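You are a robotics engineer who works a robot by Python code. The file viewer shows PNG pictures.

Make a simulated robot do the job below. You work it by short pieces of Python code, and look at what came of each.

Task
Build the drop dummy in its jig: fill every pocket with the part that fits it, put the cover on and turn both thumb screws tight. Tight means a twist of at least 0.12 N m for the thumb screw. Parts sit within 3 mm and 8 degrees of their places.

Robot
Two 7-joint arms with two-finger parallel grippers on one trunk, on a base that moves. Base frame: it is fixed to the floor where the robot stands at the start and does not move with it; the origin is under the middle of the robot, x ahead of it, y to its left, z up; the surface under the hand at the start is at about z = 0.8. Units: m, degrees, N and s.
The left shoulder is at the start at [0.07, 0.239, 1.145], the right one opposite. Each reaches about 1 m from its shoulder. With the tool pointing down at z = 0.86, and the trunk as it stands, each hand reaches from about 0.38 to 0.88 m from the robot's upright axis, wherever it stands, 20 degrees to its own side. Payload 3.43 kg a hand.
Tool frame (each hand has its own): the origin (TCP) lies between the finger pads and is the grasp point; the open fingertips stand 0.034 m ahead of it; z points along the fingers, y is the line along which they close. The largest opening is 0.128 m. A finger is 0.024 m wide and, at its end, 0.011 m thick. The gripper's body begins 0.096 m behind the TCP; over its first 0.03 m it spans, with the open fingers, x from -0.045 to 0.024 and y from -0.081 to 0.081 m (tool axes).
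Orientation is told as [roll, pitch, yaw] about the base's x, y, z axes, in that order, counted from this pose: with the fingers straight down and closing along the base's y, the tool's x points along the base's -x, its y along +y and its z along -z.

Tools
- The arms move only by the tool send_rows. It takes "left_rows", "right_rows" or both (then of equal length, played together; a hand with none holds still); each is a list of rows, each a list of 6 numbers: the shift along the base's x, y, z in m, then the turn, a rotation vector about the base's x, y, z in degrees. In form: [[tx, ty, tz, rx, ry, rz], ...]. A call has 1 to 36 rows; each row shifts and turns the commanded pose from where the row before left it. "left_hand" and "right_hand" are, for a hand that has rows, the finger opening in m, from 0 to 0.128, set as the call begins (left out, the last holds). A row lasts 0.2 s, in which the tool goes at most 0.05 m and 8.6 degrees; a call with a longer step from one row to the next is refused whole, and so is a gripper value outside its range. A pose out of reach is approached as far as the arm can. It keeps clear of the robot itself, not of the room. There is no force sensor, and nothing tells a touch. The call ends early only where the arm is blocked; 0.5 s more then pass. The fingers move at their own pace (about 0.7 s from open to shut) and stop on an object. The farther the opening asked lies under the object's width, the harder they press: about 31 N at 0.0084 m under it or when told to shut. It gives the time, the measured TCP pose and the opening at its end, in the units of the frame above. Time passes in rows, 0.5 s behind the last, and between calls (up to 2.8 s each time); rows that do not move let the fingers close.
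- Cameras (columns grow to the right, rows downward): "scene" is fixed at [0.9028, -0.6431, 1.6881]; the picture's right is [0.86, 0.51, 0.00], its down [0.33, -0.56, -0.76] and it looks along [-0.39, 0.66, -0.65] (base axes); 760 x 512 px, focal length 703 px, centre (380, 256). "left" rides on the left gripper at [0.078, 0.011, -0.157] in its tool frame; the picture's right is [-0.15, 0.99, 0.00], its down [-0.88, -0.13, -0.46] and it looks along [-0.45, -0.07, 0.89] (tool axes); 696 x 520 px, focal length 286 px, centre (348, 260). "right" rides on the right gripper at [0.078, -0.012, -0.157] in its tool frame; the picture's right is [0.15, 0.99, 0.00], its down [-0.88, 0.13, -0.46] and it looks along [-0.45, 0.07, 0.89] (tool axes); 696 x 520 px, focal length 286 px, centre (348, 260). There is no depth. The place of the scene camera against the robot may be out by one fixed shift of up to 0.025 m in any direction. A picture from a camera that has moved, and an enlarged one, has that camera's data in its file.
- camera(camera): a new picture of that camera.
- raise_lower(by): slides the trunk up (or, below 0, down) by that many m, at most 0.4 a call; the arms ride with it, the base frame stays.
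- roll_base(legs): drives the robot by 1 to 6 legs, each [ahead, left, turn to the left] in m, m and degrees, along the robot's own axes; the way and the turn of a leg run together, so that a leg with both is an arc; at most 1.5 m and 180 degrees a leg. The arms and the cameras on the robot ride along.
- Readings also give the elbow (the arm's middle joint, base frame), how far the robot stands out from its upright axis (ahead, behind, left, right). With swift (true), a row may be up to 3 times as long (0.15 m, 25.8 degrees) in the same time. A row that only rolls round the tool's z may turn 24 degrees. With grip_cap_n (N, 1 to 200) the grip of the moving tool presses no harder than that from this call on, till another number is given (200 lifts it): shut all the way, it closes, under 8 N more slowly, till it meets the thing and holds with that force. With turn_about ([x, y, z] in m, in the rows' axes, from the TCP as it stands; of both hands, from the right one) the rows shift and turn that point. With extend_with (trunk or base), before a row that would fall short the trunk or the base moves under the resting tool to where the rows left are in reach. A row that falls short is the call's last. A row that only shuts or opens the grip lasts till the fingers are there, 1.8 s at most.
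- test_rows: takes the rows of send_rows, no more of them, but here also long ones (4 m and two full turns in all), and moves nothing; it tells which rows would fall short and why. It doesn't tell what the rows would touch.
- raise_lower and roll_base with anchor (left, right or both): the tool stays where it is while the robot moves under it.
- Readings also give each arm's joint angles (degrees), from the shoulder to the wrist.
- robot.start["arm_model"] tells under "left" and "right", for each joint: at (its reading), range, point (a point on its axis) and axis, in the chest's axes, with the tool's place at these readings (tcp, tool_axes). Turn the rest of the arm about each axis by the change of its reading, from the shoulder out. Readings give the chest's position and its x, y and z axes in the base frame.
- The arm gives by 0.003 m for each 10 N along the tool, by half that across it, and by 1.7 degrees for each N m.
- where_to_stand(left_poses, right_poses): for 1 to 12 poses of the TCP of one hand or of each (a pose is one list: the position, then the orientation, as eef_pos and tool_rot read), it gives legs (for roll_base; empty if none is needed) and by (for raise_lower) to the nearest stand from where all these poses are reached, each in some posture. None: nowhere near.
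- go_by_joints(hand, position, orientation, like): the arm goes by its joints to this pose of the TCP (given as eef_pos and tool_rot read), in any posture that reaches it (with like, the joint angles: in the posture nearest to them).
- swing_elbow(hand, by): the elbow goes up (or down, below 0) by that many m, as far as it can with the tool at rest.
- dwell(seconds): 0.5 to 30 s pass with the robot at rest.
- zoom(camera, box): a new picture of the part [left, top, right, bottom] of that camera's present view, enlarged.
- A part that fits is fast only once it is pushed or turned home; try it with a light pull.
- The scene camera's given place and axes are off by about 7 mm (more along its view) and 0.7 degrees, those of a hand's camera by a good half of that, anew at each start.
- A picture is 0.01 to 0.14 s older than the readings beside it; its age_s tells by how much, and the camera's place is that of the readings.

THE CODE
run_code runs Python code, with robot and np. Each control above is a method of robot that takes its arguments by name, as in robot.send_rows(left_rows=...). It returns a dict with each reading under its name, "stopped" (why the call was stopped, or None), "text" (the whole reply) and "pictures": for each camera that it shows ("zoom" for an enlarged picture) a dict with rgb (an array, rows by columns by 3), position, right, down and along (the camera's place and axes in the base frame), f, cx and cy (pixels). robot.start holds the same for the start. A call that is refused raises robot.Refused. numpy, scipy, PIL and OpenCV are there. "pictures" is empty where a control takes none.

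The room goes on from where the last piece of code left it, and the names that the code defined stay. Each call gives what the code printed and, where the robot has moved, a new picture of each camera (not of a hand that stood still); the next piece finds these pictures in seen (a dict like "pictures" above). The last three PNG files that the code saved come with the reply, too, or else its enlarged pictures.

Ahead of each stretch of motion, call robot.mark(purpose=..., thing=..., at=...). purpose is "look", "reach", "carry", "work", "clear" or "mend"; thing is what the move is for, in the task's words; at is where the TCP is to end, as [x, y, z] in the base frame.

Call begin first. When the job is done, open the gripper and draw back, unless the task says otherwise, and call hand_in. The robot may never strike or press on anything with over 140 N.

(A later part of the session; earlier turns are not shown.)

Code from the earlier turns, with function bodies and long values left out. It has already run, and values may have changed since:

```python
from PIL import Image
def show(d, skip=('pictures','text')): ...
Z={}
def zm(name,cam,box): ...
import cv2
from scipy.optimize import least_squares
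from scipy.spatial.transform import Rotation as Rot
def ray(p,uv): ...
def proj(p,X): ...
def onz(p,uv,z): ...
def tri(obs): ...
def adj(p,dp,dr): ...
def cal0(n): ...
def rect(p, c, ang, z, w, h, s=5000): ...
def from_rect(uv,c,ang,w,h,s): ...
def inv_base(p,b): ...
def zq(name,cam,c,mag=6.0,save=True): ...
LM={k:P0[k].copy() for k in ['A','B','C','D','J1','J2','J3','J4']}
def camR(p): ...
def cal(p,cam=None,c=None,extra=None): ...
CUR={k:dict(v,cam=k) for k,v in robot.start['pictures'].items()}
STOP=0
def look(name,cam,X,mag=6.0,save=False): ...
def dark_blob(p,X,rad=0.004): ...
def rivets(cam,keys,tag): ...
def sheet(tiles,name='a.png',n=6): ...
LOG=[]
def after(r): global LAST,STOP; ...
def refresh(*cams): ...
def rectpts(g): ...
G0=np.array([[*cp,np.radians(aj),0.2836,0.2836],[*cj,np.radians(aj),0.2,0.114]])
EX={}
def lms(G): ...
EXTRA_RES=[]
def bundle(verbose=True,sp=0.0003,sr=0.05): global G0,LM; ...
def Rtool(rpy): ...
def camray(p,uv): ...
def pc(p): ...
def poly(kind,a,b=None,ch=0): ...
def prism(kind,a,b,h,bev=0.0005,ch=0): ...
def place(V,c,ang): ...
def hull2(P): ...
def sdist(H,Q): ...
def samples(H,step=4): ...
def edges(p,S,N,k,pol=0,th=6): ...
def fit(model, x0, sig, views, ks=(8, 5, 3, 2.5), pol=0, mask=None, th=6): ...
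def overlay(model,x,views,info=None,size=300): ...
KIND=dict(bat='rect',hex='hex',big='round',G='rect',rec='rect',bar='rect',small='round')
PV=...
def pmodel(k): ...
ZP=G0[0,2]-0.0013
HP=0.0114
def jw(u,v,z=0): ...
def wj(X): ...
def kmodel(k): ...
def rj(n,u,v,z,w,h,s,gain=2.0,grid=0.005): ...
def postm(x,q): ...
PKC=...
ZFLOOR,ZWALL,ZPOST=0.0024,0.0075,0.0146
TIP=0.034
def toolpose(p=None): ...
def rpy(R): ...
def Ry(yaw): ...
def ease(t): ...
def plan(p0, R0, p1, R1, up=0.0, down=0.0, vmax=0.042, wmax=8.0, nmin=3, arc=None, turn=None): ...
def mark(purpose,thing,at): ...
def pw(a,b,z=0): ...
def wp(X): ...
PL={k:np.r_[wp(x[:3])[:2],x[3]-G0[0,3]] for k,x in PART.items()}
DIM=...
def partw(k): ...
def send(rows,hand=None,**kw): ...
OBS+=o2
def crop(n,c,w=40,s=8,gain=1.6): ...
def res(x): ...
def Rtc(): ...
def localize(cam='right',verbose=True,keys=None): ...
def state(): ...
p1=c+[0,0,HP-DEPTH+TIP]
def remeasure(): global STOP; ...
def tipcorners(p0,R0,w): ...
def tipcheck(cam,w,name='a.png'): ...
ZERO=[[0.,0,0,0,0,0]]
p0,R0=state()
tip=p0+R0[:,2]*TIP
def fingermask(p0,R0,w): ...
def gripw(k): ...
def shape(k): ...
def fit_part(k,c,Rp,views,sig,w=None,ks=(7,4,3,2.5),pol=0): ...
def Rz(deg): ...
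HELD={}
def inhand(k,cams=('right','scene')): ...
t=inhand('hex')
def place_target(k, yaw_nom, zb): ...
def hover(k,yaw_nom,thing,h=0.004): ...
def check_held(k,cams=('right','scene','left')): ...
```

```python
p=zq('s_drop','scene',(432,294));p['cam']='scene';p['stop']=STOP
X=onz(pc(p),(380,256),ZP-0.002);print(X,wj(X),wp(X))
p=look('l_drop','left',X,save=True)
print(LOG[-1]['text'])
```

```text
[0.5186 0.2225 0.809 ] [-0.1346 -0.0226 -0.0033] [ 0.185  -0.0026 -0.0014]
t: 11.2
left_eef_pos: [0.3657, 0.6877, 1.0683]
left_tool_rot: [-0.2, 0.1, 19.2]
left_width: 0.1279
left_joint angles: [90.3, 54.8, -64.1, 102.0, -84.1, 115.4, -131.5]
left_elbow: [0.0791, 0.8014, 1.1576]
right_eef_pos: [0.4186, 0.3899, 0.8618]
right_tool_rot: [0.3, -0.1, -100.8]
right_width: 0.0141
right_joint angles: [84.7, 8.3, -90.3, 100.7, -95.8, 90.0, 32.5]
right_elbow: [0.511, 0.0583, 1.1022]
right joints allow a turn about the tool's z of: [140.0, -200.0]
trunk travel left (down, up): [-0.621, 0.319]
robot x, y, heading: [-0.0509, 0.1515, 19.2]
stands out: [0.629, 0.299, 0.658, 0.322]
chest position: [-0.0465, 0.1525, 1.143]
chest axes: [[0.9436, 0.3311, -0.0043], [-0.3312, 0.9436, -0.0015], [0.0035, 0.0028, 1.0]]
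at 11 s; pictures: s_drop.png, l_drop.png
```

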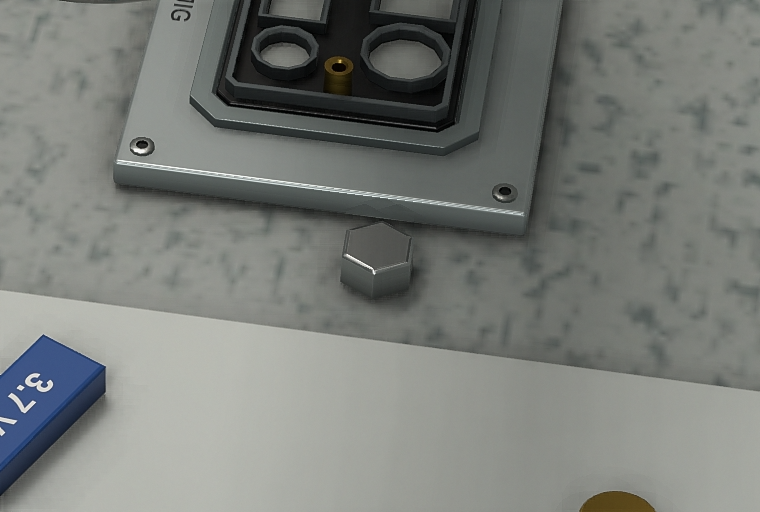

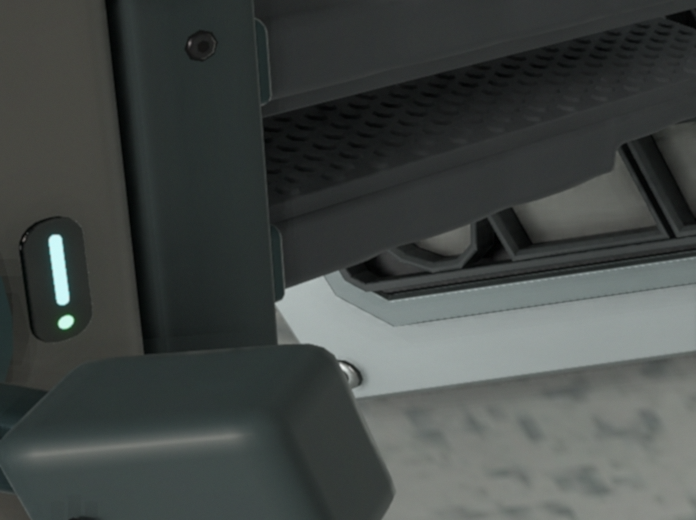

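```python
ZP=G0[0,2]-0.0013
q=pc(Z['s_drop'])
# bench height from the jig plate's lower near corner
top=onz(q,(113.5,164),G0[1,2]-0.0013);print('jig corner',wj(top))
for z in np.arange(0.800,0.806,0.001): print(round(z,3),proj(q,[top[0],top[1],z]))
ZB=0.803
best=None
for a0 in(0,20,40):
    x0=np.r_[onz(q,(377.5,260),ZB+.0057)[:2],ZB,np.radians(a0),.021,0,HP]
    x,info=fit(pmodel('hex'),x0,[.002,.002,.00002,.3,.00002,.002,.00002],[Z['s_drop']],ks=(6,4,3,2.5),pol=1)
    print(x[:3],np.degrees(x[3]),info['med'])
    if best is None or info['med']<best[1]: best=(x,info['med'])
x=best[0];sheet(overlay(pmodel('hex'),x,[Z['s_drop']],size=400),n=1);print(wj(x[:3]))
```

```text
jig corner [-0.1111  0.0643 -0.0013]
0.8 [113.2393 190.011 ]
0.801 [113.2629 187.6569]
0.802 [113.2865 185.3006]
0.803 [113.3102 182.9419]
0.804 [113.3338 180.5808]
0.805 [113.3575 178.2175]
0.806 [113.3812 175.8517]
[0.5186 0.221  0.803 ] 20.916942967483696 0.10850046181133166
[0.5186 0.221  0.803 ] 20.933392971539693 0.11387841802460219
[0.5186 0.221  0.803 ] 20.95438456957049 0.12098059874102508
[-0.1361 -0.022  -0.0093]
at 11 s; pictures: a.png
```

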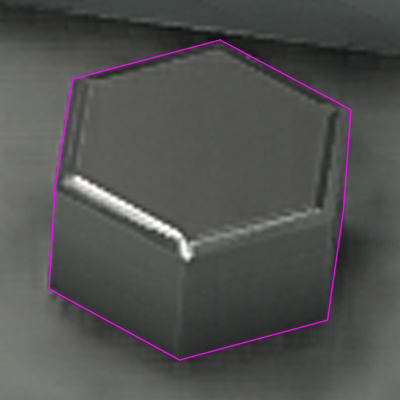

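```python
ZB=0.802
x0=x.copy();x0[2]=ZB;x0[:2]=onz(q,(377.5,260),ZB+.0057)[:2]
x,info=fit(pmodel('hex'),x0,[.002,.002,.00002,.3,.00002,.002,.00002],[Z['s_drop']],ks=(6,4,3,2.5),pol=1)
p0,R0=toolpose();p1=x[:3]+[0,0,HP+0.010+TIP];yaw=np.degrees(x[3])-90
mark('mend','hexagonal part',x[:3]+[0,0,HP-0.007+TIP])
r=send(plan(p0,R0,p1,Ry(yaw),up=0.04,down=0.05),hand=0.034)
localize();p0,R0=state();print('err',(p0-p1)*1000)
V=[Z['s_drop'],look('r_hex','right',x[:3]+[0,0,.006])]
x,info=fit(pmodel('hex'),x,[.002,.002,.002,.3,.00002,.002,.00002],V,ks=(7,4,3,2.5),pol=1);print(x,np.degrees(x[3]),info['med'])
sheet(overlay(pmodel('hex'),x,V,size=400),n=2);XH=x.copy()
```

```text
{'t': 13.3, 'stopped': None, 'right_eef_pos': [0.5214, 0.2236, 0.856], 'right_tool_rot': [0.1, -0.1, -69.0], 'right_width': 0.0339, 'right_joint angles': [84.2, 32.2, -89.9, 108.9, -96.0, 88.7, -15.0]}
right rivets ['A', 'C', 'J2', 'J4'] max px 0.13 EX [-0.3394 -1.0455  2.9756] [-0.0299 -0.0053 -0.0287]
tool [0.5181 0.2221 0.8579] [ -0.0116  -0.0378 -68.9866]  reading-tool mm [ 3.3407  1.4828 -1.9266]
err [-0.0711  0.1901  0.5266]
[0.5182 0.2218 0.8022 0.3648 0.021  0.     0.0114] 20.903525209674086 0.11880744035971412
at 13 s; pictures: scene, right, a.png
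```

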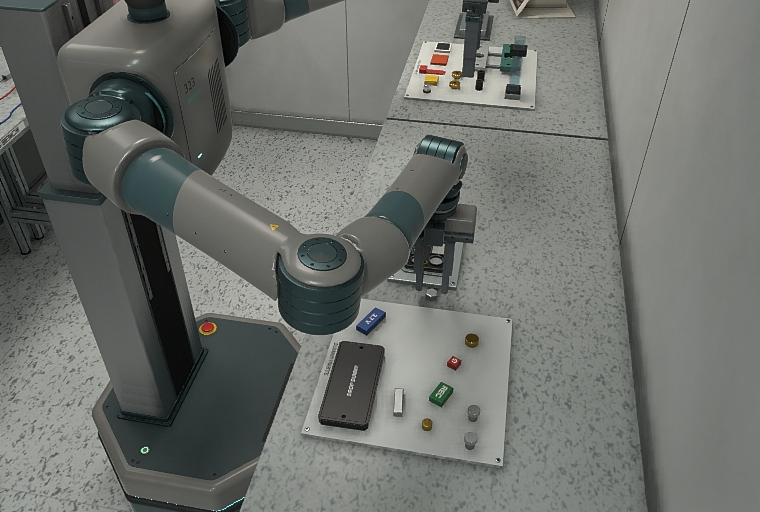

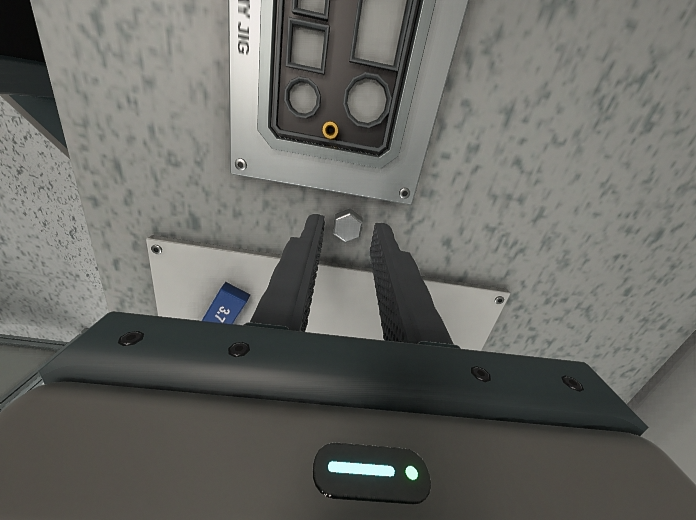

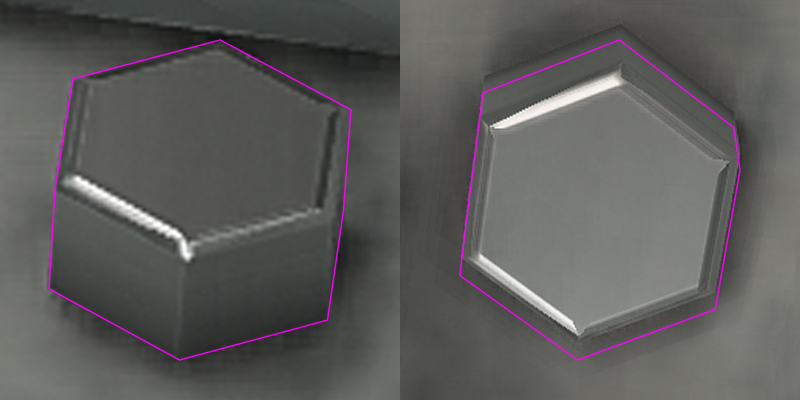

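```python
x0=XH.copy();x0[2]=0.8011;x0[:2]=onz(q,(377.5,260),0.8011+.0057)[:2]
x,info=fit(pmodel('hex'),x0,[.002,.002,.002,.3,.00002,.002,.00002],V,ks=(4,3,2.5),pol=0,th=3);print(x,np.degrees(x[3]),info['med'])
sheet(overlay(pmodel('hex'),x,V,size=400),n=2);XH=x.copy()
```

```text
[0.5178 0.2226 0.8006 0.3608 0.021  0.     0.0114] 20.670815665397114 0.1856085276461954
at 13 s; pictures: a.png
```

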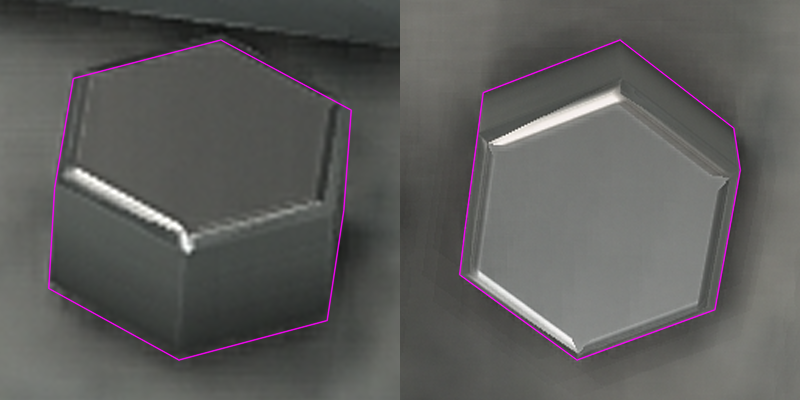

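```python
V=[look('s_hex2','scene',XH[:3]+[0,0,.006]),Z['r_hex']]
x0=XH.copy();x0[2]=0.8011;x0[:2]=onz(q,(377.5,260),0.8011+.0057)[:2]
x,info=fit(pmodel('hex'),x0,[.002,.002,.002,.3,.00002,.002,.001],V,ks=(4,3,2.5),pol=0,th=3);print(x,np.degrees(x[3]),info['med'])
sheet(overlay(pmodel('hex'),x,V+[Z['s_drop']],size=400),n=3);XH=x.copy()
_=look('r_jigN','right',jw(-.06,0,.008),mag=3.5,save=True)
```

```text
[ 0.5178  0.2226  0.8005  0.3609  0.021  -0.      0.0116] 20.680379895838286 0.11632331318111144
at 13 s; pictures: a.png, r_jigN.png
```

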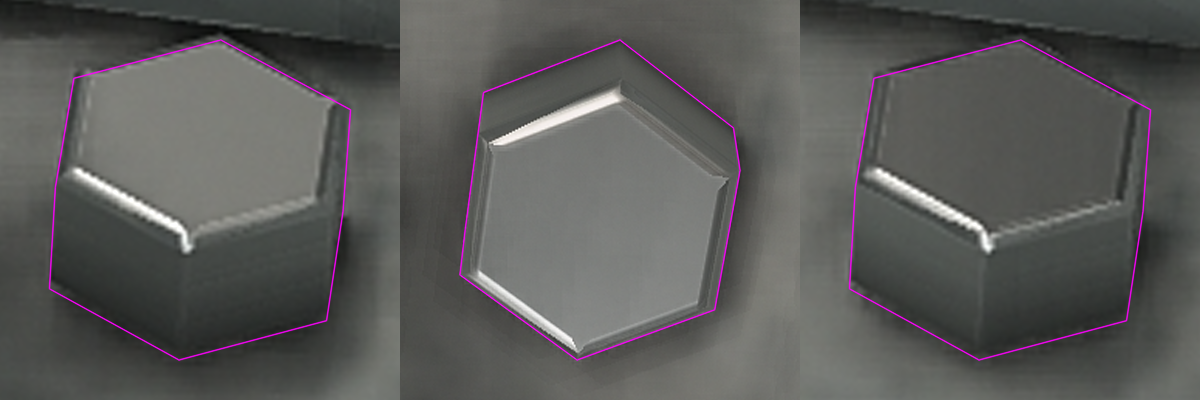

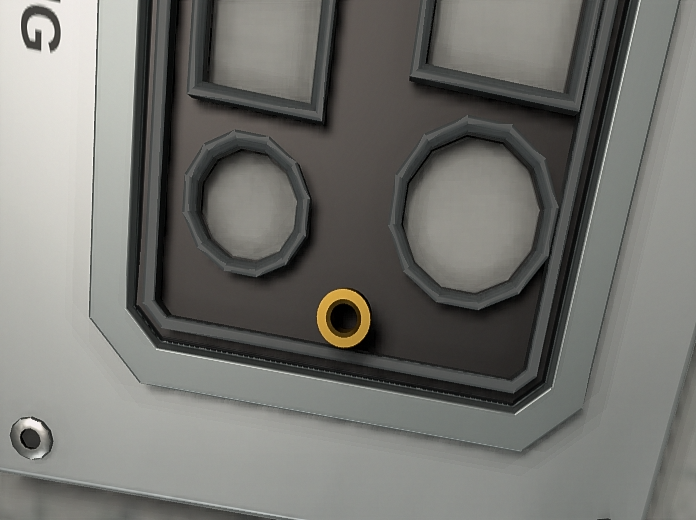

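```python
OVR={'hex':(np.array([0.5178,0.2226,0.8008]),20.7)}
def partw(k):
    if k in OVR: return OVR[k]
    return pw(PL[k][0],PL[k][1],-0.0013),np.degrees(PL[k][2]+G0[0,3])
c,a=partw('hex');p0,R0=toolpose();p1=c+[0,0,HP-0.007+TIP]
r=send(plan(p0,R0,p1,Ry(a-90),vmax=0.012))
localize();p0,R0=state();print('err mm',(p0-p1)*1000)
r=send(ZERO,hand=0.014)
localize();p0,R0=state()
tip=p0+R0[:,2]*TIP
HELD.update(k='hex',t=R0.T@(c-p0),R=R0.T@Rz(a));HELD['t'][1]=0;print(HELD['t'])
BOX=[290,194,406,281]
def handzoom(): return robot.zoom(camera='right',box=BOX)['pictures']['zoom']['rgb']
i0=handzoom()
r=send([[0,0,.003,0,0,0],[0,0,.004,0,0,0],[0,0,.003,0,0,0]])
localize();p0,R0=state()
i1=handzoom();t=check_held('hex',('right','scene'));sheet(t,'b.png',2)
Image.fromarray(np.hstack([i0,i1])).save('a.png')
```

```text
{'t': 14.4, 'stopped': None, 'right_eef_pos': [0.5194, 0.2234, 0.837], 'right_tool_rot': [0.1, -0.1, -69.1], 'right_width': 0.0339, 'right_joint angles': [82.6, 32.0, -90.7, 108.3, -97.8, 87.6, -15.0]}
right rivets ['A', 'C', 'J2', 'J4'] max px 0.25 EX [-0.7486 -1.5794  2.055 ] [-0.0863  0.0055 -0.0978]
tool [0.5179 0.2228 0.839 ] [  0.0121  -0.0475 -69.0169]  reading-tool mm [ 1.5137  0.6371 -2.0218]
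err mm [ 0.0863  0.1629 -0.1782]
{'t': 15.4, 'stopped': None, 'right_eef_pos': [0.5198, 0.2231, 0.837], 'right_tool_rot': [0.0, 0.3, -69.6], 'right_width': 0.0201, 'right_joint angles': [82.5, 32.2, -90.5, 108.2, -97.5, 87.4, -14.9]}
right rivets ['A', 'C', 'J2', 'J4'] max px 0.27 EX [-1.046  -0.6481  1.5967] [-0.0173 -0.1376 -0.0855]
tool [0.5183 0.2225 0.8386] [ -0.1779   0.2855 -69.5192]  reading-tool mm [ 1.5078  0.5695 -1.5855]
[0.     0.     0.0378]
{'t': 16.4, 'stopped': None, 'right_eef_pos': [0.5198, 0.223, 0.8465], 'right_tool_rot': [0.0, 0.3, -69.6], 'right_width': 0.0201, 'right_joint angles': [83.2, 32.2, -90.0, 108.4, -96.6, 88.0, -14.8]}
right rivets ['A', 'C', 'J2', 'J4'] max px 0.15 EX [-0.5907 -1.1205  1.119 ] [ 0.0091 -0.0366 -0.0118]
tool [0.5185 0.2228 0.8476] [ -0.1789   0.2911 -69.532 ]  reading-tool mm [ 1.2764  0.2375 -1.1016]
part in jig mm [-134.0933  -22.4258   -2.4798] pocket [53. 19.] ang -88.58900332785119
at 16 s; pictures: scene, right, b.png, a.png
```

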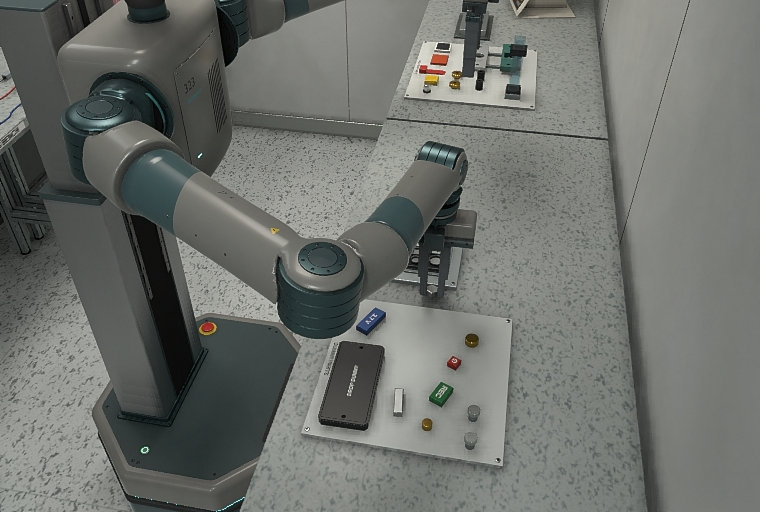

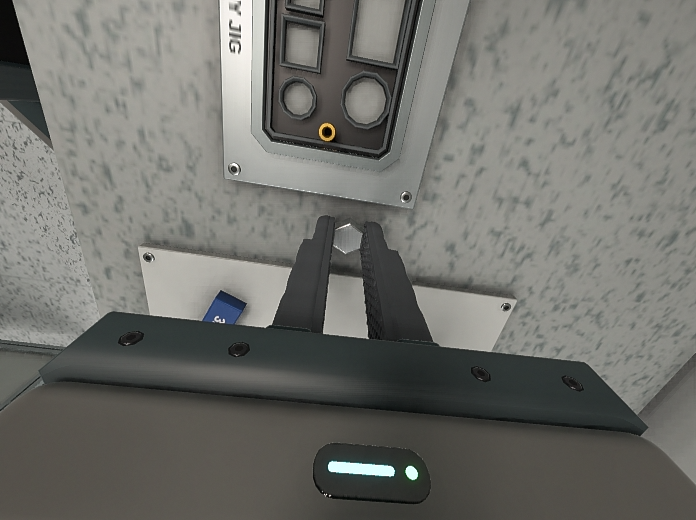

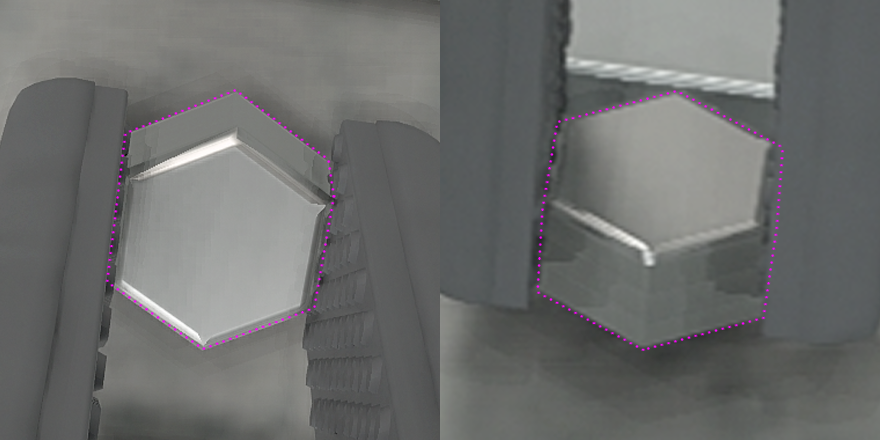

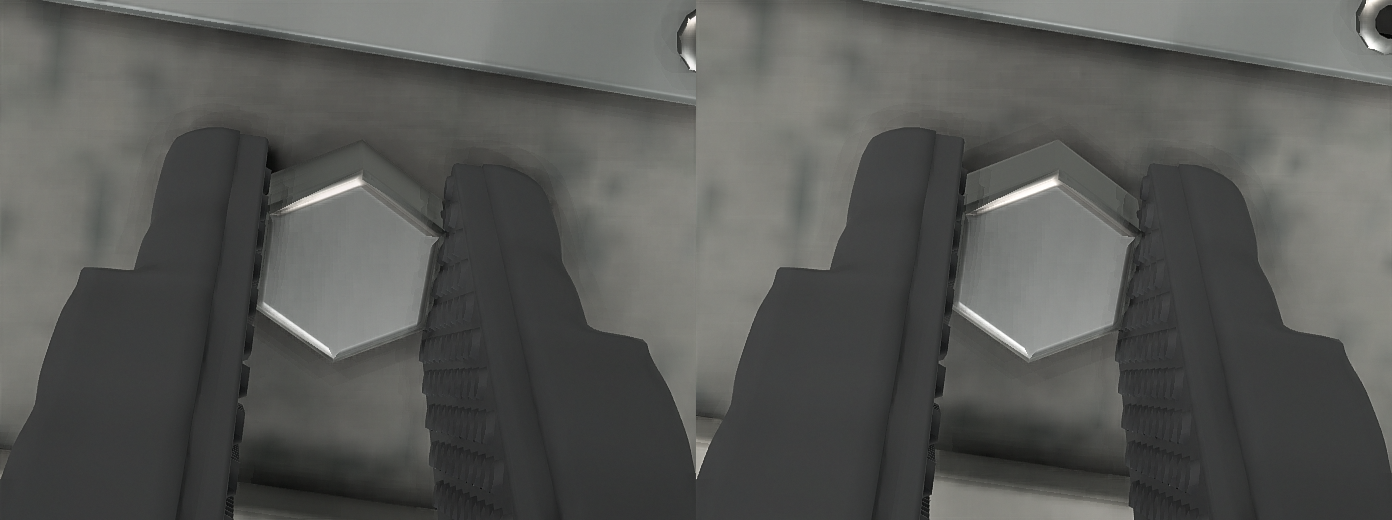

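```python
i2=handzoom();print('diff',np.abs(i2.astype(int)-i1).mean())
def hover(k,yaw_nom,thing,h=0.004,vmax=0.028,up=0.05,down=0.045,wmax=6,purpose='carry'):
    p0,R0=toolpose();p1,R1=place_target(k,yaw_nom,ZWALL+h)
    mark(purpose,thing,place_target(k,yaw_nom,ZFLOOR+0.001)[0])
    r=send(plan(p0,R0,p1,R1,up=up,down=down,vmax=vmax,wmax=wmax));localize();p,R=state();print('err mm',(p-p1)*1000,'yaw',rpy(R)[2]-rpy(R1)[2])
HELD['R']=toolpose()[1].T@Ry(rpy(toolpose()[1])[2])@Ry(0).T@Rz(90)
HELD['R']=Ry(0).T@Rz(90)
hover('hex',-100.7,'hexagonal part')
sheet(check_held('hex'),'a.png',3)
```

```text
diff 1.030941460359564
{'t': 18.9, 'stopped': None, 'right_eef_pos': [0.4173, 0.386, 0.8619], 'right_tool_rot': [0.6, -0.2, -100.4], 'right_width': 0.0201, 'right_joint angles': [84.8, 8.3, -89.9, 101.0, -95.9, 90.7, 32.6]}
right rivets ['C', 'J1', 'J3', 'J4'] max px 0.08 EX [-1.5262 -2.0703  1.0143] [-0.0416  0.0023  0.0474]
tool [0.4164 0.385  0.863 ] [   0.55     -0.16   -100.4203]  reading-tool mm [ 0.8662  0.9783 -1.1444]
err mm [-1.019  -0.8062  1.462 ] yaw 0.3035035283184868
part in jig mm [52.3042 19.9654 12.9638] pocket [53. 19.] ang -119.69496069251447
at 19 s; pictures: scene, right, a.png
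```

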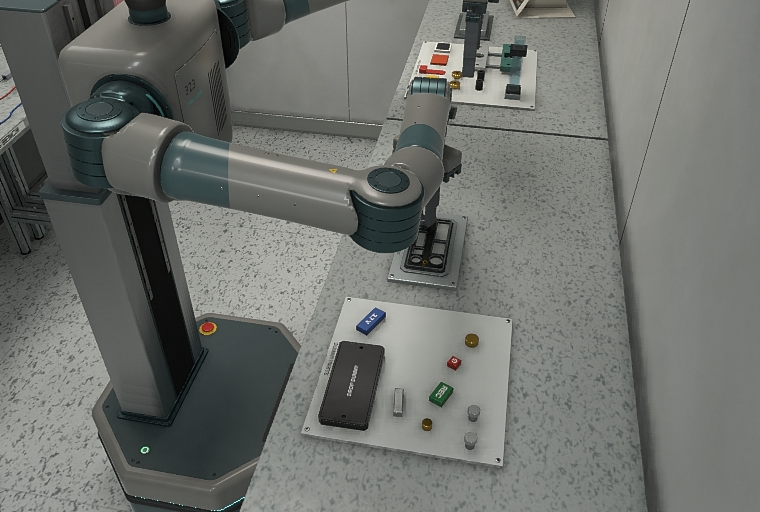

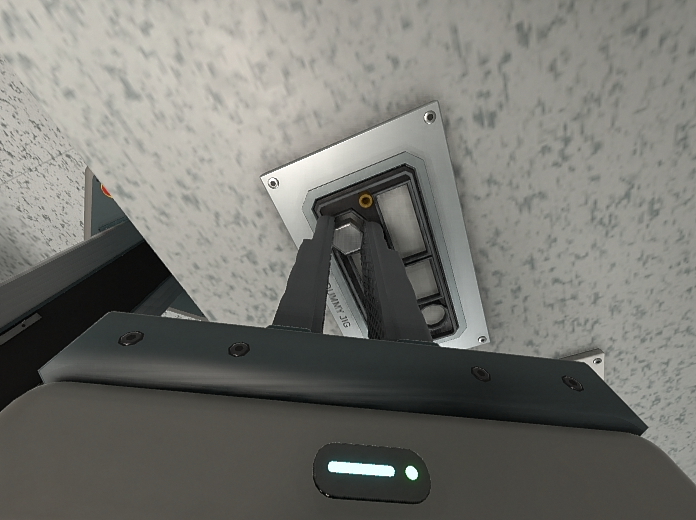

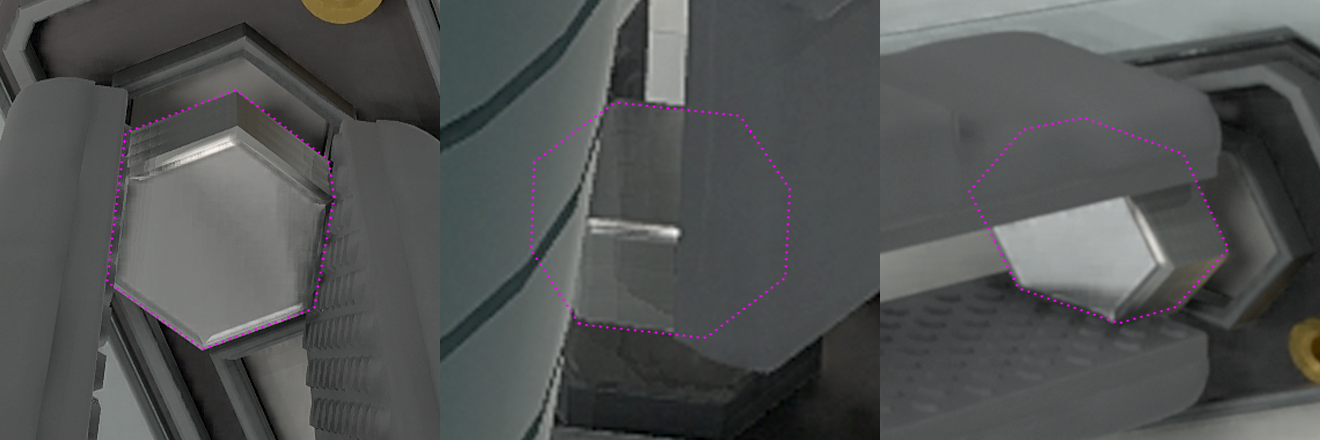

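```python
def lower(k,yaw_nom,gap=0.0008):
    p0,R0=toolpose();under=HELD['t'][2]-TIP
    zb=max(ZFLOOR+0.0003,ZWALL+gap-under)
    p1,R1=place_target(k,yaw_nom,zb);d=p1-p0;rv=np.degrees(Rot.from_matrix(R1@R0.T).as_rotvec())
    rows=[[*(d[:2]*f),d[2]*g,*(rv*f)] for f,g in((.7,.15),(.3,.25),(0,.25),(0,.22),(0,.13))]
    r=send([[float(x) for x in row] for row in rows]);localize();p,R=state();print('zb',zb,'err mm',(p-p1)*1000,'yaw',rpy(R)[2]-rpy(R1)[2],'tips over wall',(p[2]-TIP-G0[1,2]-ZWALL)*1000)
lower('hex',-100.7)
sheet(check_held('hex'),'a.png',3)
```

```text
{'t': 20.3, 'stopped': None, 'right_eef_pos': [0.4207, 0.3874, 0.8524], 'right_tool_rot': [-0.1, -0.3, -100.5], 'right_width': 0.0201, 'right_joint angles': [84.0, 8.4, -90.1, 100.3, -96.1, 90.1, 31.7]}
right rivets ['J1', 'J3'] max px 0.07 EX [-0.531  -1.6563  0.0869] [-0.0173  0.01    0.0264]
tool [0.4175 0.3861 0.8543] [  -0.1704   -0.1147 -100.5011]  reading-tool mm [ 3.1775  1.2865 -1.9116]
zb 0.004512605566110236 err mm [ 0.0697  0.2855 -0.2833] yaw 0.22275648266987957 tips over wall 0.5166593825026224
part in jig mm [53.2368 18.9753  4.2294] pocket [53. 19.] ang -119.77758477870557
at 20 s; pictures: scene, right, a.png
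```

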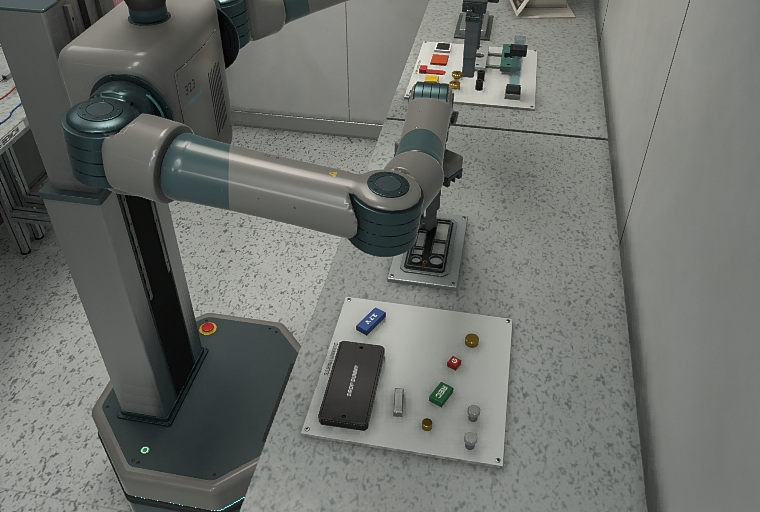

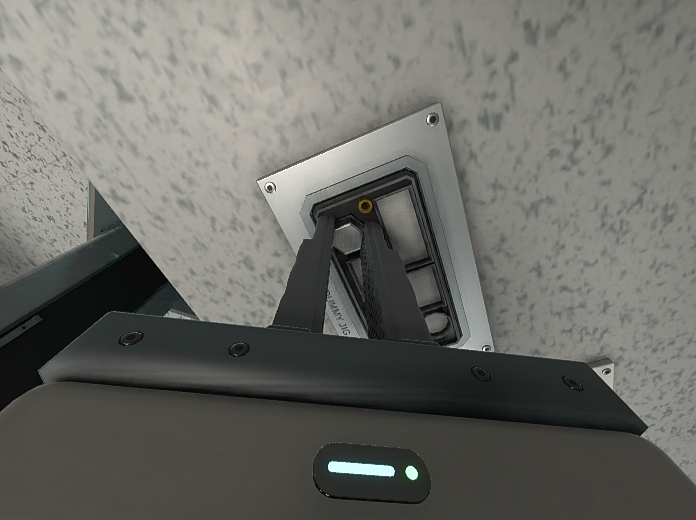

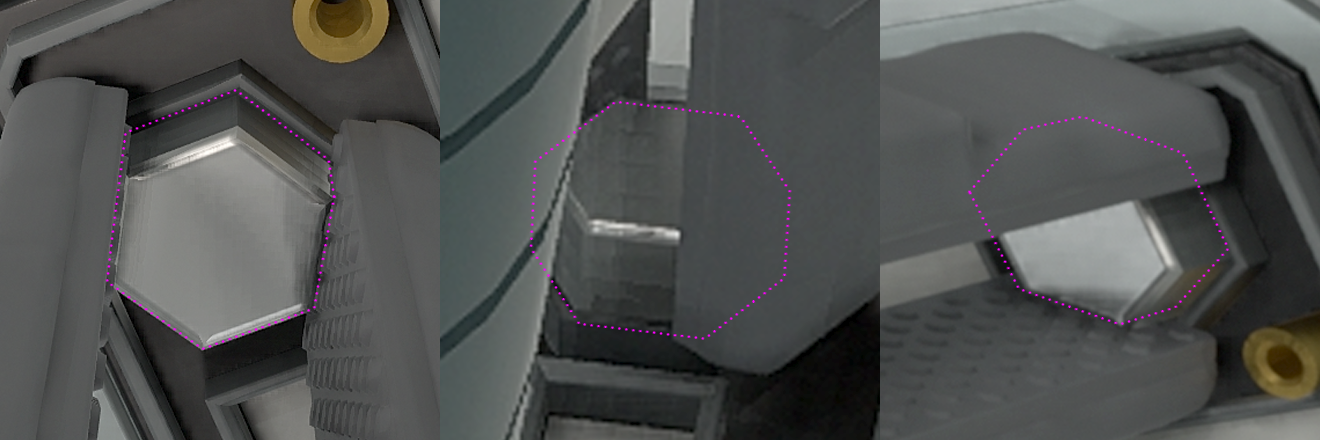

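```python
def seated(k,cams=('right','left'),w=None):
    c=jw(*PKC[k],ZFLOOR);Rp=Rz(np.degrees(G0[1,3]));V=[look(f'{cam[0]}{STOP}_seat',cam,c+[0,0,.008]) for cam in cams]
    P=poly(KIND[k],DIM[k][0]-0.0004,None if DIM[k][1] is None else DIM[k][1]-0.0004);T=np.c_[P,np.full(len(P),HP-0.0003)]@Rp.T+c
    tiles=[]
    for p in V:
        q=pc(p);H=hull2(proj(q,T));cc=H.mean(0);w=max((H.max(0)-H.min(0)).max()*1.7,100);size=440;s=size/w
        M=np.array([[s,0,size/2-s*(cc[0]-.5)-.5],[0,s,size/2-s*(cc[1]-.5)-.5]]);t=cv2.warpAffine(p['rgb'],M,(size,size),flags=cv2.INTER_CUBIC)
        t=(255*(t/255.)**0.7).astype(np.uint8);S,_=samples(H,9/s)
        for a in S: cv2.circle(t,tuple(int(v) for v in np.round(((a-cc)*s+size/2-.5)*16)),10,(255,0,255),-1,cv2.LINE_AA,4)
        tiles.append(t)
    return tiles
p0,R0=toolpose()
mark('clear','hexagonal part',p0)
r=send(ZERO,hand=0.028);localize();state()
sheet(seated('hex',('right','scene','left')),'a.png',3)
```

```text
{'t': 20.8, 'stopped': None, 'right_eef_pos': [0.4211, 0.3872, 0.8524], 'right_tool_rot': [-0.2, -0.2, -101.0], 'right_width': 0.0281, 'right_joint angles': [84.0, 8.4, -90.1, 100.2, -96.1, 90.1, 32.1]}
right rivets ['J1', 'J3'] max px 0.06 EX [-1.0571 -2.6251  0.8152] [-0.0222  0.015   0.0134]
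tool [0.418  0.3859 0.8543] [  -0.2582   -0.1509 -100.9517]  reading-tool mm [ 3.0658  1.2754 -1.8723]
at 21 s; pictures: scene, right, a.png
```

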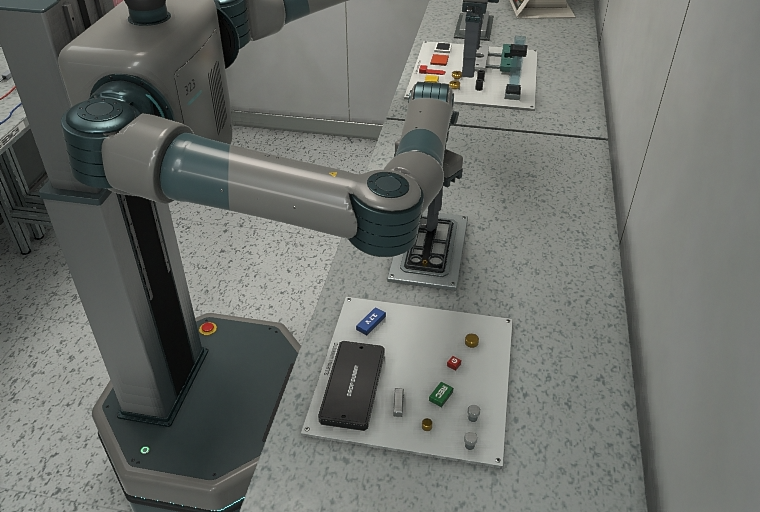

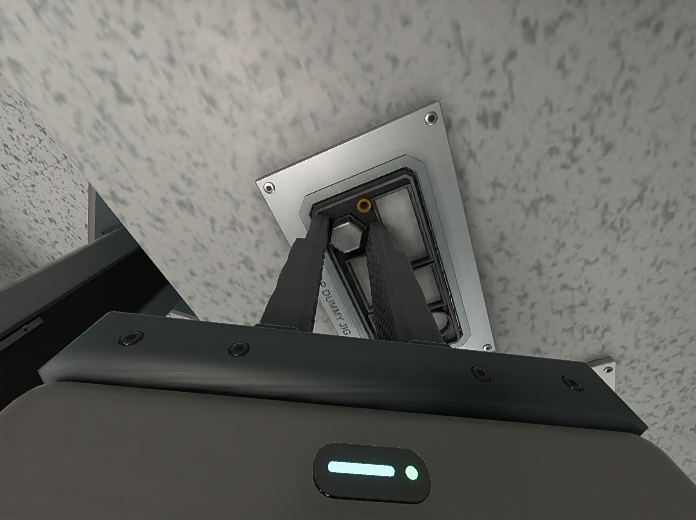

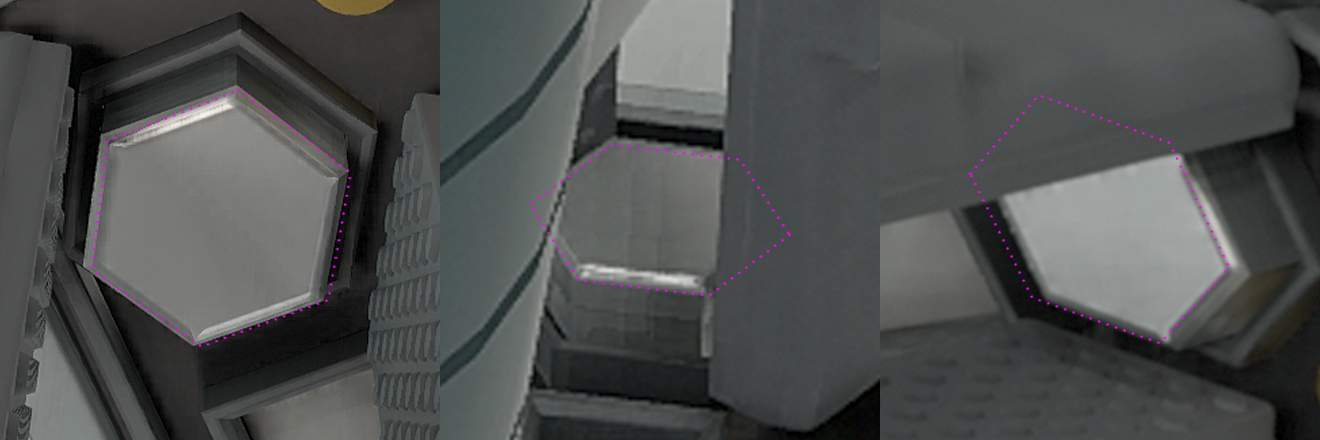

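```python
def plan(p0,R0,p1,R1,up=0.0,down=0.0,vmax=0.042,wmax=8.0,nmin=3,lift=0.0,drop=0.0,turn=None):
    # smooth path: straight up (lift), an arc, straight down (drop); the turn is made in the arc
    p0=np.array(p0,float);p1=np.array(p1,float);z=np.array([0,0,1.]);q0=p0+z*lift;q1=p1+z*drop
    t=np.linspace(0,1,400)[:,None]
    if up>0 or down>0:
        a=q0+z*up if up>0 else q0+(q1-q0)/3;b=q1+z*down if down>0 else q1-(q1-q0)/3
        P=(1-t)**3*q0+3*(1-t)**2*t*a+3*(1-t)*t**2*b+t**3*q1
    else: P=q0+(q1-q0)*t
    rv=Rot.from_matrix(R1@R0.T).as_rotvec() if turn is None else np.radians(turn)
    w=ease(t[:,0]) if up>0 else t[:,0]
    P=np.vstack([p0,P,p1]);w=np.r_[0,w,1]
    ds=np.linalg.norm(np.diff(P,axis=0),axis=1)/vmax;dw=np.diff(w)*np.degrees(np.linalg.norm(rv))/wmax
    cs=np.r_[0,np.cumsum(np.maximum(np.maximum(ds,dw),1e-9))];tot=cs[-1]
    n=max(nmin,int(np.ceil(tot)))
    while True:
        i=np.arange(n)+.5;v=np.minimum(1,np.minimum(i/2.2,(n-i)/2.5));v=v/v.sum()*tot
        if v.max()<=1.0: break
        n+=1
    s=np.r_[0,np.cumsum(v)];Pk=np.stack([np.interp(s,cs,P[:,j]) for j in range(3)],1);wk=np.interp(s,cs,w)
    return [[float(x) for x in np.r_[Pk[i+1]-Pk[i],np.degrees(rv)*(wk[i+1]-wk[i])]] for i in range(n)]
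NAME=dict(hex='hexagonal part',small='small brass cylinder',big='large brass cylinder',G='red G block',rec='green REC block',bar='steel bar',bat='blue battery')
DEPTH=0.007
def approach(k,yaw):
    c,a=partw(k);p0,R0=toolpose();p1=c+[0,0,HP+0.010+TIP]
    mark('reach',NAME[k],c+[0,0,HP-DEPTH+TIP])
    rows=plan(p0,R0,p1,Ry(yaw),up=0.045,down=0.055,lift=0.014,drop=0.004)
    t=robot.test_rows(right_rows=rows)['text']
    if 'every row' not in t: print(t);return False
    send(rows);localize();p,R=state();print('err mm',(p-p1)*1000,'yaw',rpy(R)[2]-yaw);return True
def descend(k,yaw,opening=None):
    c,a=partw(k);p0,R0=toolpose();p1=c+[0,0,HP-DEPTH+TIP]
    V=[look(f'r{STOP}_part','right',c+[0,0,.006])]
    c2,R2,x,info,t=fit_part(k,c,Rz(a),V,[.002,.002,.00005,1e-4,1e-4,.03 if KIND[k]!='round' else 1e-4],w=LAST['right_width'],pol=1)
    print('part seen off by mm',x[:2]*1000,'deg',np.degrees(x[5]),info['med'])
    if np.linalg.norm(x[:2])>0.001: sheet(t,'c.png',1);return False
    send(plan(p0,R0,p1,Ry(yaw),vmax=0.012),hand=opening);localize();p,R=state();print('err mm',(p-p1)*1000,'yaw',rpy(R)[2]-yaw,'depth',(c[2]+HP-p[2]+TIP)*1000);return True
def grip(k,cams=('right','scene')):
    send(ZERO,hand=gripw(k)-0.007);localize();state();t=inhand(k,cams)
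    if KIND[k]!='round':
        Rh=HELD['R'];print('held yaw in tool',np.degrees(np.arctan2(Rh[1,0],Rh[0,0])))
    sheet(t,'b.png',2)
ok=approach('small',-40.7)
```

```text
{'t': 25.1, 'stopped': None, 'right_eef_pos': [0.6475, -0.0391, 0.8619], 'right_tool_rot': [0.2, 0.3, -40.4], 'right_width': 0.0281, 'right_joint angles': [82.7, 60.4, -86.5, 99.4, -93.9, 87.4, -81.2]}
right rivets ['B'] max px 0.01 EX [-0.4865 -0.4738  0.5193] [-0.0101  0.0089 -0.0013]
tool [ 0.6435 -0.0408  0.8604] [  0.0816   0.2701 -40.3493]  reading-tool mm [4.021  1.6765 1.5211]
err mm [ 0.0148 -0.4812 -4.0485] yaw 0.35072666777832495
at 25 s; pictures: scene, right, 245_zoom.png, 246_zoom.png
```

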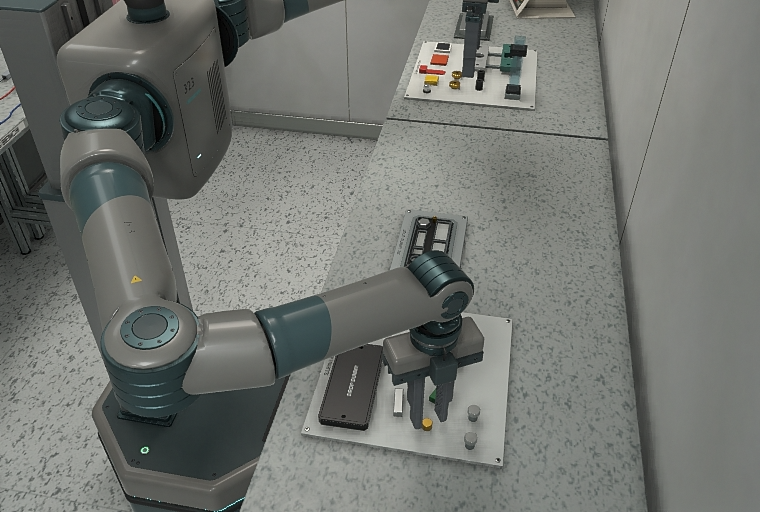

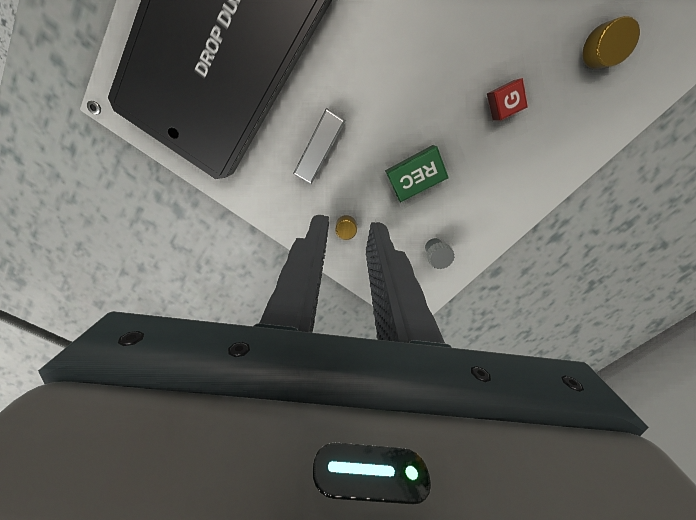

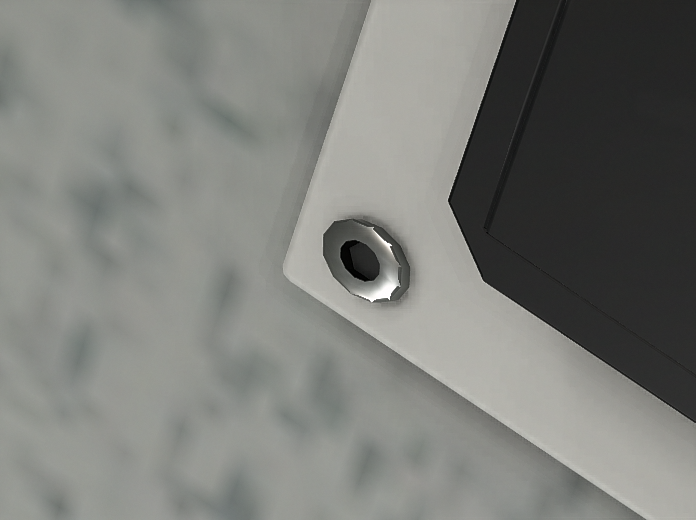

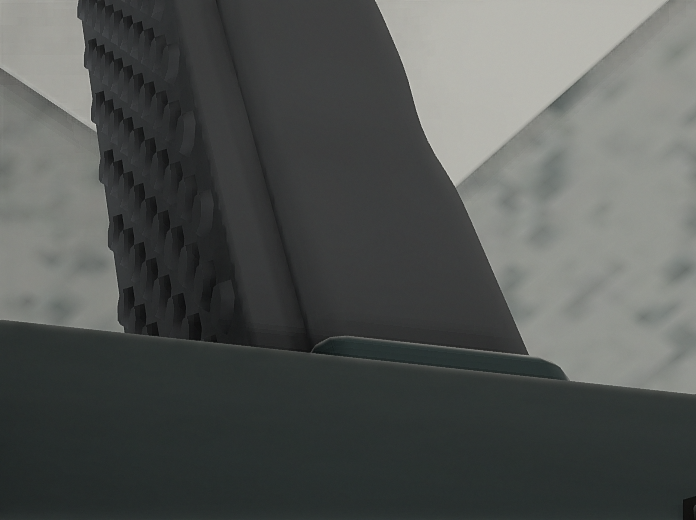

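```python
ONPLATE=['small','big','G','rec','bar','bat']
def bodymask(cam_p):
    # true where a zoomed picture's points are clear of the gripper body (full-frame line)
    def m(q,S):
        v=(S[:,1]-q['cy'])/q['f']*285.8+260;u=(S[:,0]-q['cx'])/q['f']*285.8+348
        return v<305+(u-110)*0.105
    return m
def localize(cam='right',verbose=True,keys=None,parts=True):
    obs=[];q=cal(CUR[cam])
    for k in keys or LM:
        if (LM[k]-q['position'])@q['along']<0.05: continue
        uv=proj(q,LM[k])
        if not(6<uv[0]<690 and 6<uv[1]<(315+(uv[0]-100)*0.1 if cam=='right' else 320)): continue
        p=look(f'{cam[0]}{STOP}_{k}',cam,LM[k]);b=dark_blob(p,LM[k])
        if b is None: continue
        qq=cal(p);sc=qq['f']/((LM[k]-qq['position'])@qq['along']);err=np.linalg.norm(b[0]-proj(qq,LM[k]))/sc
        if 0.0028<b[1]<0.0048 and err<0.005: obs.append((p,k,b[0]))
    PVs=[]
    if len(obs)<2 and parts and cam=='right':
        for k in ONPLATE:
            c,a=partw(k);uv=proj(q,c+[0,0,.006])
            if 20<uv[0]<676 and 20<uv[1]<290 and (c-q['position'])@q['along']>0.05: PVs.append((look(f'r{STOP}_lm{k}',cam,c+[0,0,.006]),place(shape(k),c,np.radians(a)),k))
    e=np.zeros(6);E=[np.zeros((0,2))]*len(PVs)
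    for kk in ((0,20,12,6,3,2.5) if PVs else (0,)):
        if kk:
            EX[(cam,STOP)]=e;p0,R0=toolpose();fm=fingermask(p0,R0,LAST['right_width']);E=[]
            for p,V,k in PVs:
                qq=cal(p,extra=e);S,N=samples(hull2(proj(qq,V)),6);ok=fm(qq,S)&bodymask(p)(qq,S);E.append(edges(p,S[ok],N[ok],kk,1,10))
        def res(e):
            r=[(proj(cal(p,extra=e),LM[k])-uv)/0.4 for p,k,uv in obs]
            for (p,V,k),ee in zip(PVs,E):
                if len(ee): r.append(sdist(hull2(proj(cal(p,extra=e),V)),ee)/2.5)
            return np.concatenate(r+[e[:3]/0.0015,e[3:]/np.radians(0.06)])
        s=least_squares(res,e,x_scale=0.001,loss='soft_l1',f_scale=1 if PVs else 2);e=s.x
    EX[(cam,STOP)]=e.copy()
    m=np.abs(s.fun[:2*len(obs)]).max()*0.4 if obs else -1
    if m<2.5 and len(obs)>1: OBS.extend(obs)
    if verbose: print(cam,'rivets',[k for _,k,_ in obs],'max px %.2f'%m,[k for _,_,k in PVs],('edge med %.2f'%(2.5*np.median(np.abs(s.fun[2*len(obs):-6]))) if PVs else ''),'EX',e[:3]*1000,np.degrees(e[3:]))
    return obs
OBS[:]=[o for o in OBS if o[0]['stop']!=STOP]
localize();p0,R0=state()
sheet(tipcheck('scene',0.028)[2:]+tipcheck('right',0.028)[:2],n=4)
```

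```text
right rivets ['B'] max px 0.28 ['small', 'big', 'G', 'rec', 'bar'] edge med 0.31 EX [-0.1411  0.4292  3.0883] [ 0.0713 -0.1849 -0.0596]
tool [ 0.6443 -0.0397  0.8631] [  0.2693   0.1752 -40.4068]  reading-tool mm [ 3.1917  0.6189 -1.21  ]
at 25 s; pictures: a.png
```

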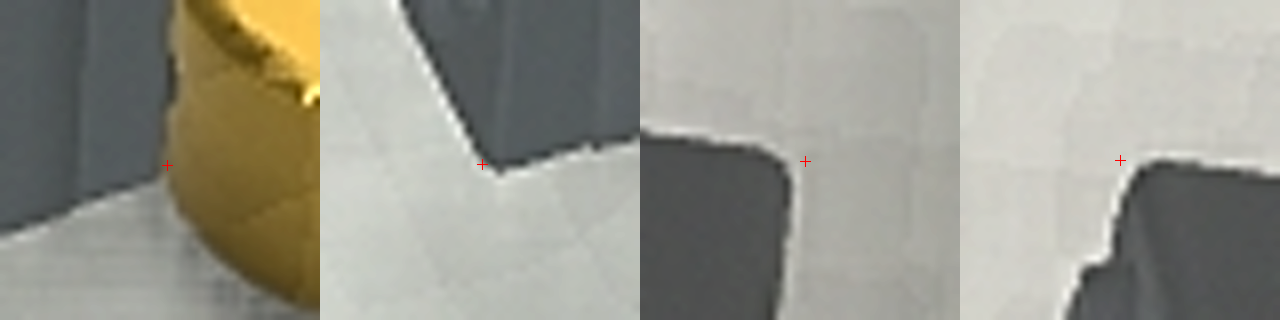

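```python
import time
t0=time.time()
keep={0,1,2,3,8,9,12,13}
print(sorted({(p['cam'],p['stop']) for p,_,_ in OBS}))
ALLOBS=list(OBS)
OBS[:]=[o for o in ALLOBS if o[0]['stop'] in keep]
EXTRA_RES[:]=[lambda c,G,e:np.r_[(G[0,4:]-0.284)/0.00003,(G[1,4:]-[0.204,0.114])/0.00003,(G[1,2]-G[0,2]-0.002)/0.00005,(G[1,3]-G[0,3])/0.0002]]
s=bundle(sp=0.001,sr=0.05);print(time.time()-t0)
ZP=G0[0,2]-0.0013
for k in ONPLATE:
    V=[Z[n] for n in PV[k]];c,a=partw(k);x0=np.r_[c,np.radians(a),DIM[k][0],DIM[k][1] or 0,HP]
    x,info=fit(pmodel(k),x0,[.002,.002,.001,.1,.00002,.00002,.00002],V,ks=(4,3,2.5),pol=1)
    print(k,(x-x0)[:3]*1000,np.degrees(x[3]-x0[3]),info['med']);PL[k]=np.r_[wp(x[:3])[:2],x[3]-G0[0,3]]
localize();p0,R0=state()
sheet(tipcheck('scene',0.0284)[2:]+tipcheck('right',0.0284)[:2],n=4)
```

```text
[('left', 0), ('left', 1), ('right', 0), ('right', 1), ('right', 2), ('right', 3), ('right', 4), ('right', 5), ('right', 6), ('right', 7), ('right', 8), ('right', 9), ('right', 10), ('right', 11), ('right', 12), ('right', 13), ('right', 14), ('scene', 0), ('scene', 1)]
cost 16.950435866405094 px rms 0.12474624113980566 max 0.29731378247669227
scene [ 0.1756 15.2455  2.8272] [-0.0403 -0.0685 -0.6068] sd [2.4004 1.179  2.3462]
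left [ 1.1456 -0.7387  2.3752] [ 0.3879  0.1044 -0.1541] sd [1.1576 1.5974 2.0501]
right [-0.7441  3.3389 -1.0081] [0.2226 0.0436 0.2944] sd [0.6598 1.1573 1.9642]
[0.5781 0.0473 0.8122] 109.25283240035851 [0.284 0.284] sd [0.8344 0.6338 2.181 ]
[0.4537 0.3428 0.8142] 109.251621035053 [0.204 0.114] sd [0.6472 0.665  2.1805]
('right', 0) [-0.0001  0.1854  0.7869] [ 0.0112 -0.0118  0.0136]
('right', 1) [ 0.134  -0.2351 -0.2493] [-0.0151  0.0269  0.0228]
('right', 2) [-0.003   1.4383 -1.5365] [ 0.0166  0.0025 -0.0429]
('right', 3) [ 0.3848 -0.6762  0.0168] [-0.001  -0.0316  0.058 ]
('right', 8) [0.0665 0.2108 1.8825] [-0.0006 -0.0023 -0.0246]
('right', 9) [-0.3399 -0.4316  1.0048] [-0.0228  0.0126 -0.0859]
('right', 12) [-0.5966 -0.5145 -0.0191] [-0.0032  0.01    0.0471]
('right', 13) [ 0.2941 -0.0233 -0.9267] [ 0.0003 -0.0011  0.0189]
2.3456737995147705
small [-0.0112  0.0283  0.05  ] -2.569631711395108 0.13496521746541412
big [-0.0166 -0.0381  0.0113] -0.32859920769625056 0.12649607125924775
G [-0.0193 -0.0045  0.0689] 0.050813729088007735 0.10182208026783002
rec [-0.0198 -0.0369  0.0065] -0.016093552126604058 0.09905982199566131
bar [ 0.0009  0.0026 -0.0655] 0.0036205419685415505 0.12753657418628328
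bat [ 0.0107 -0.0039 -0.0567] -0.0007589474176310403 0.08776324915899637
right rivets ['B'] max px 0.16 ['small', 'big', 'G', 'rec', 'bar'] edge med 0.43 EX [0.427  1.1079 1.8801] [ 0.0859 -0.0434 -0.0588]
tool [ 0.6452 -0.0395  0.865 ] [  0.1948   0.2485 -40.4317]  reading-tool mm [ 2.3206  0.3896 -3.0958]
at 25 s; pictures: a.png
```

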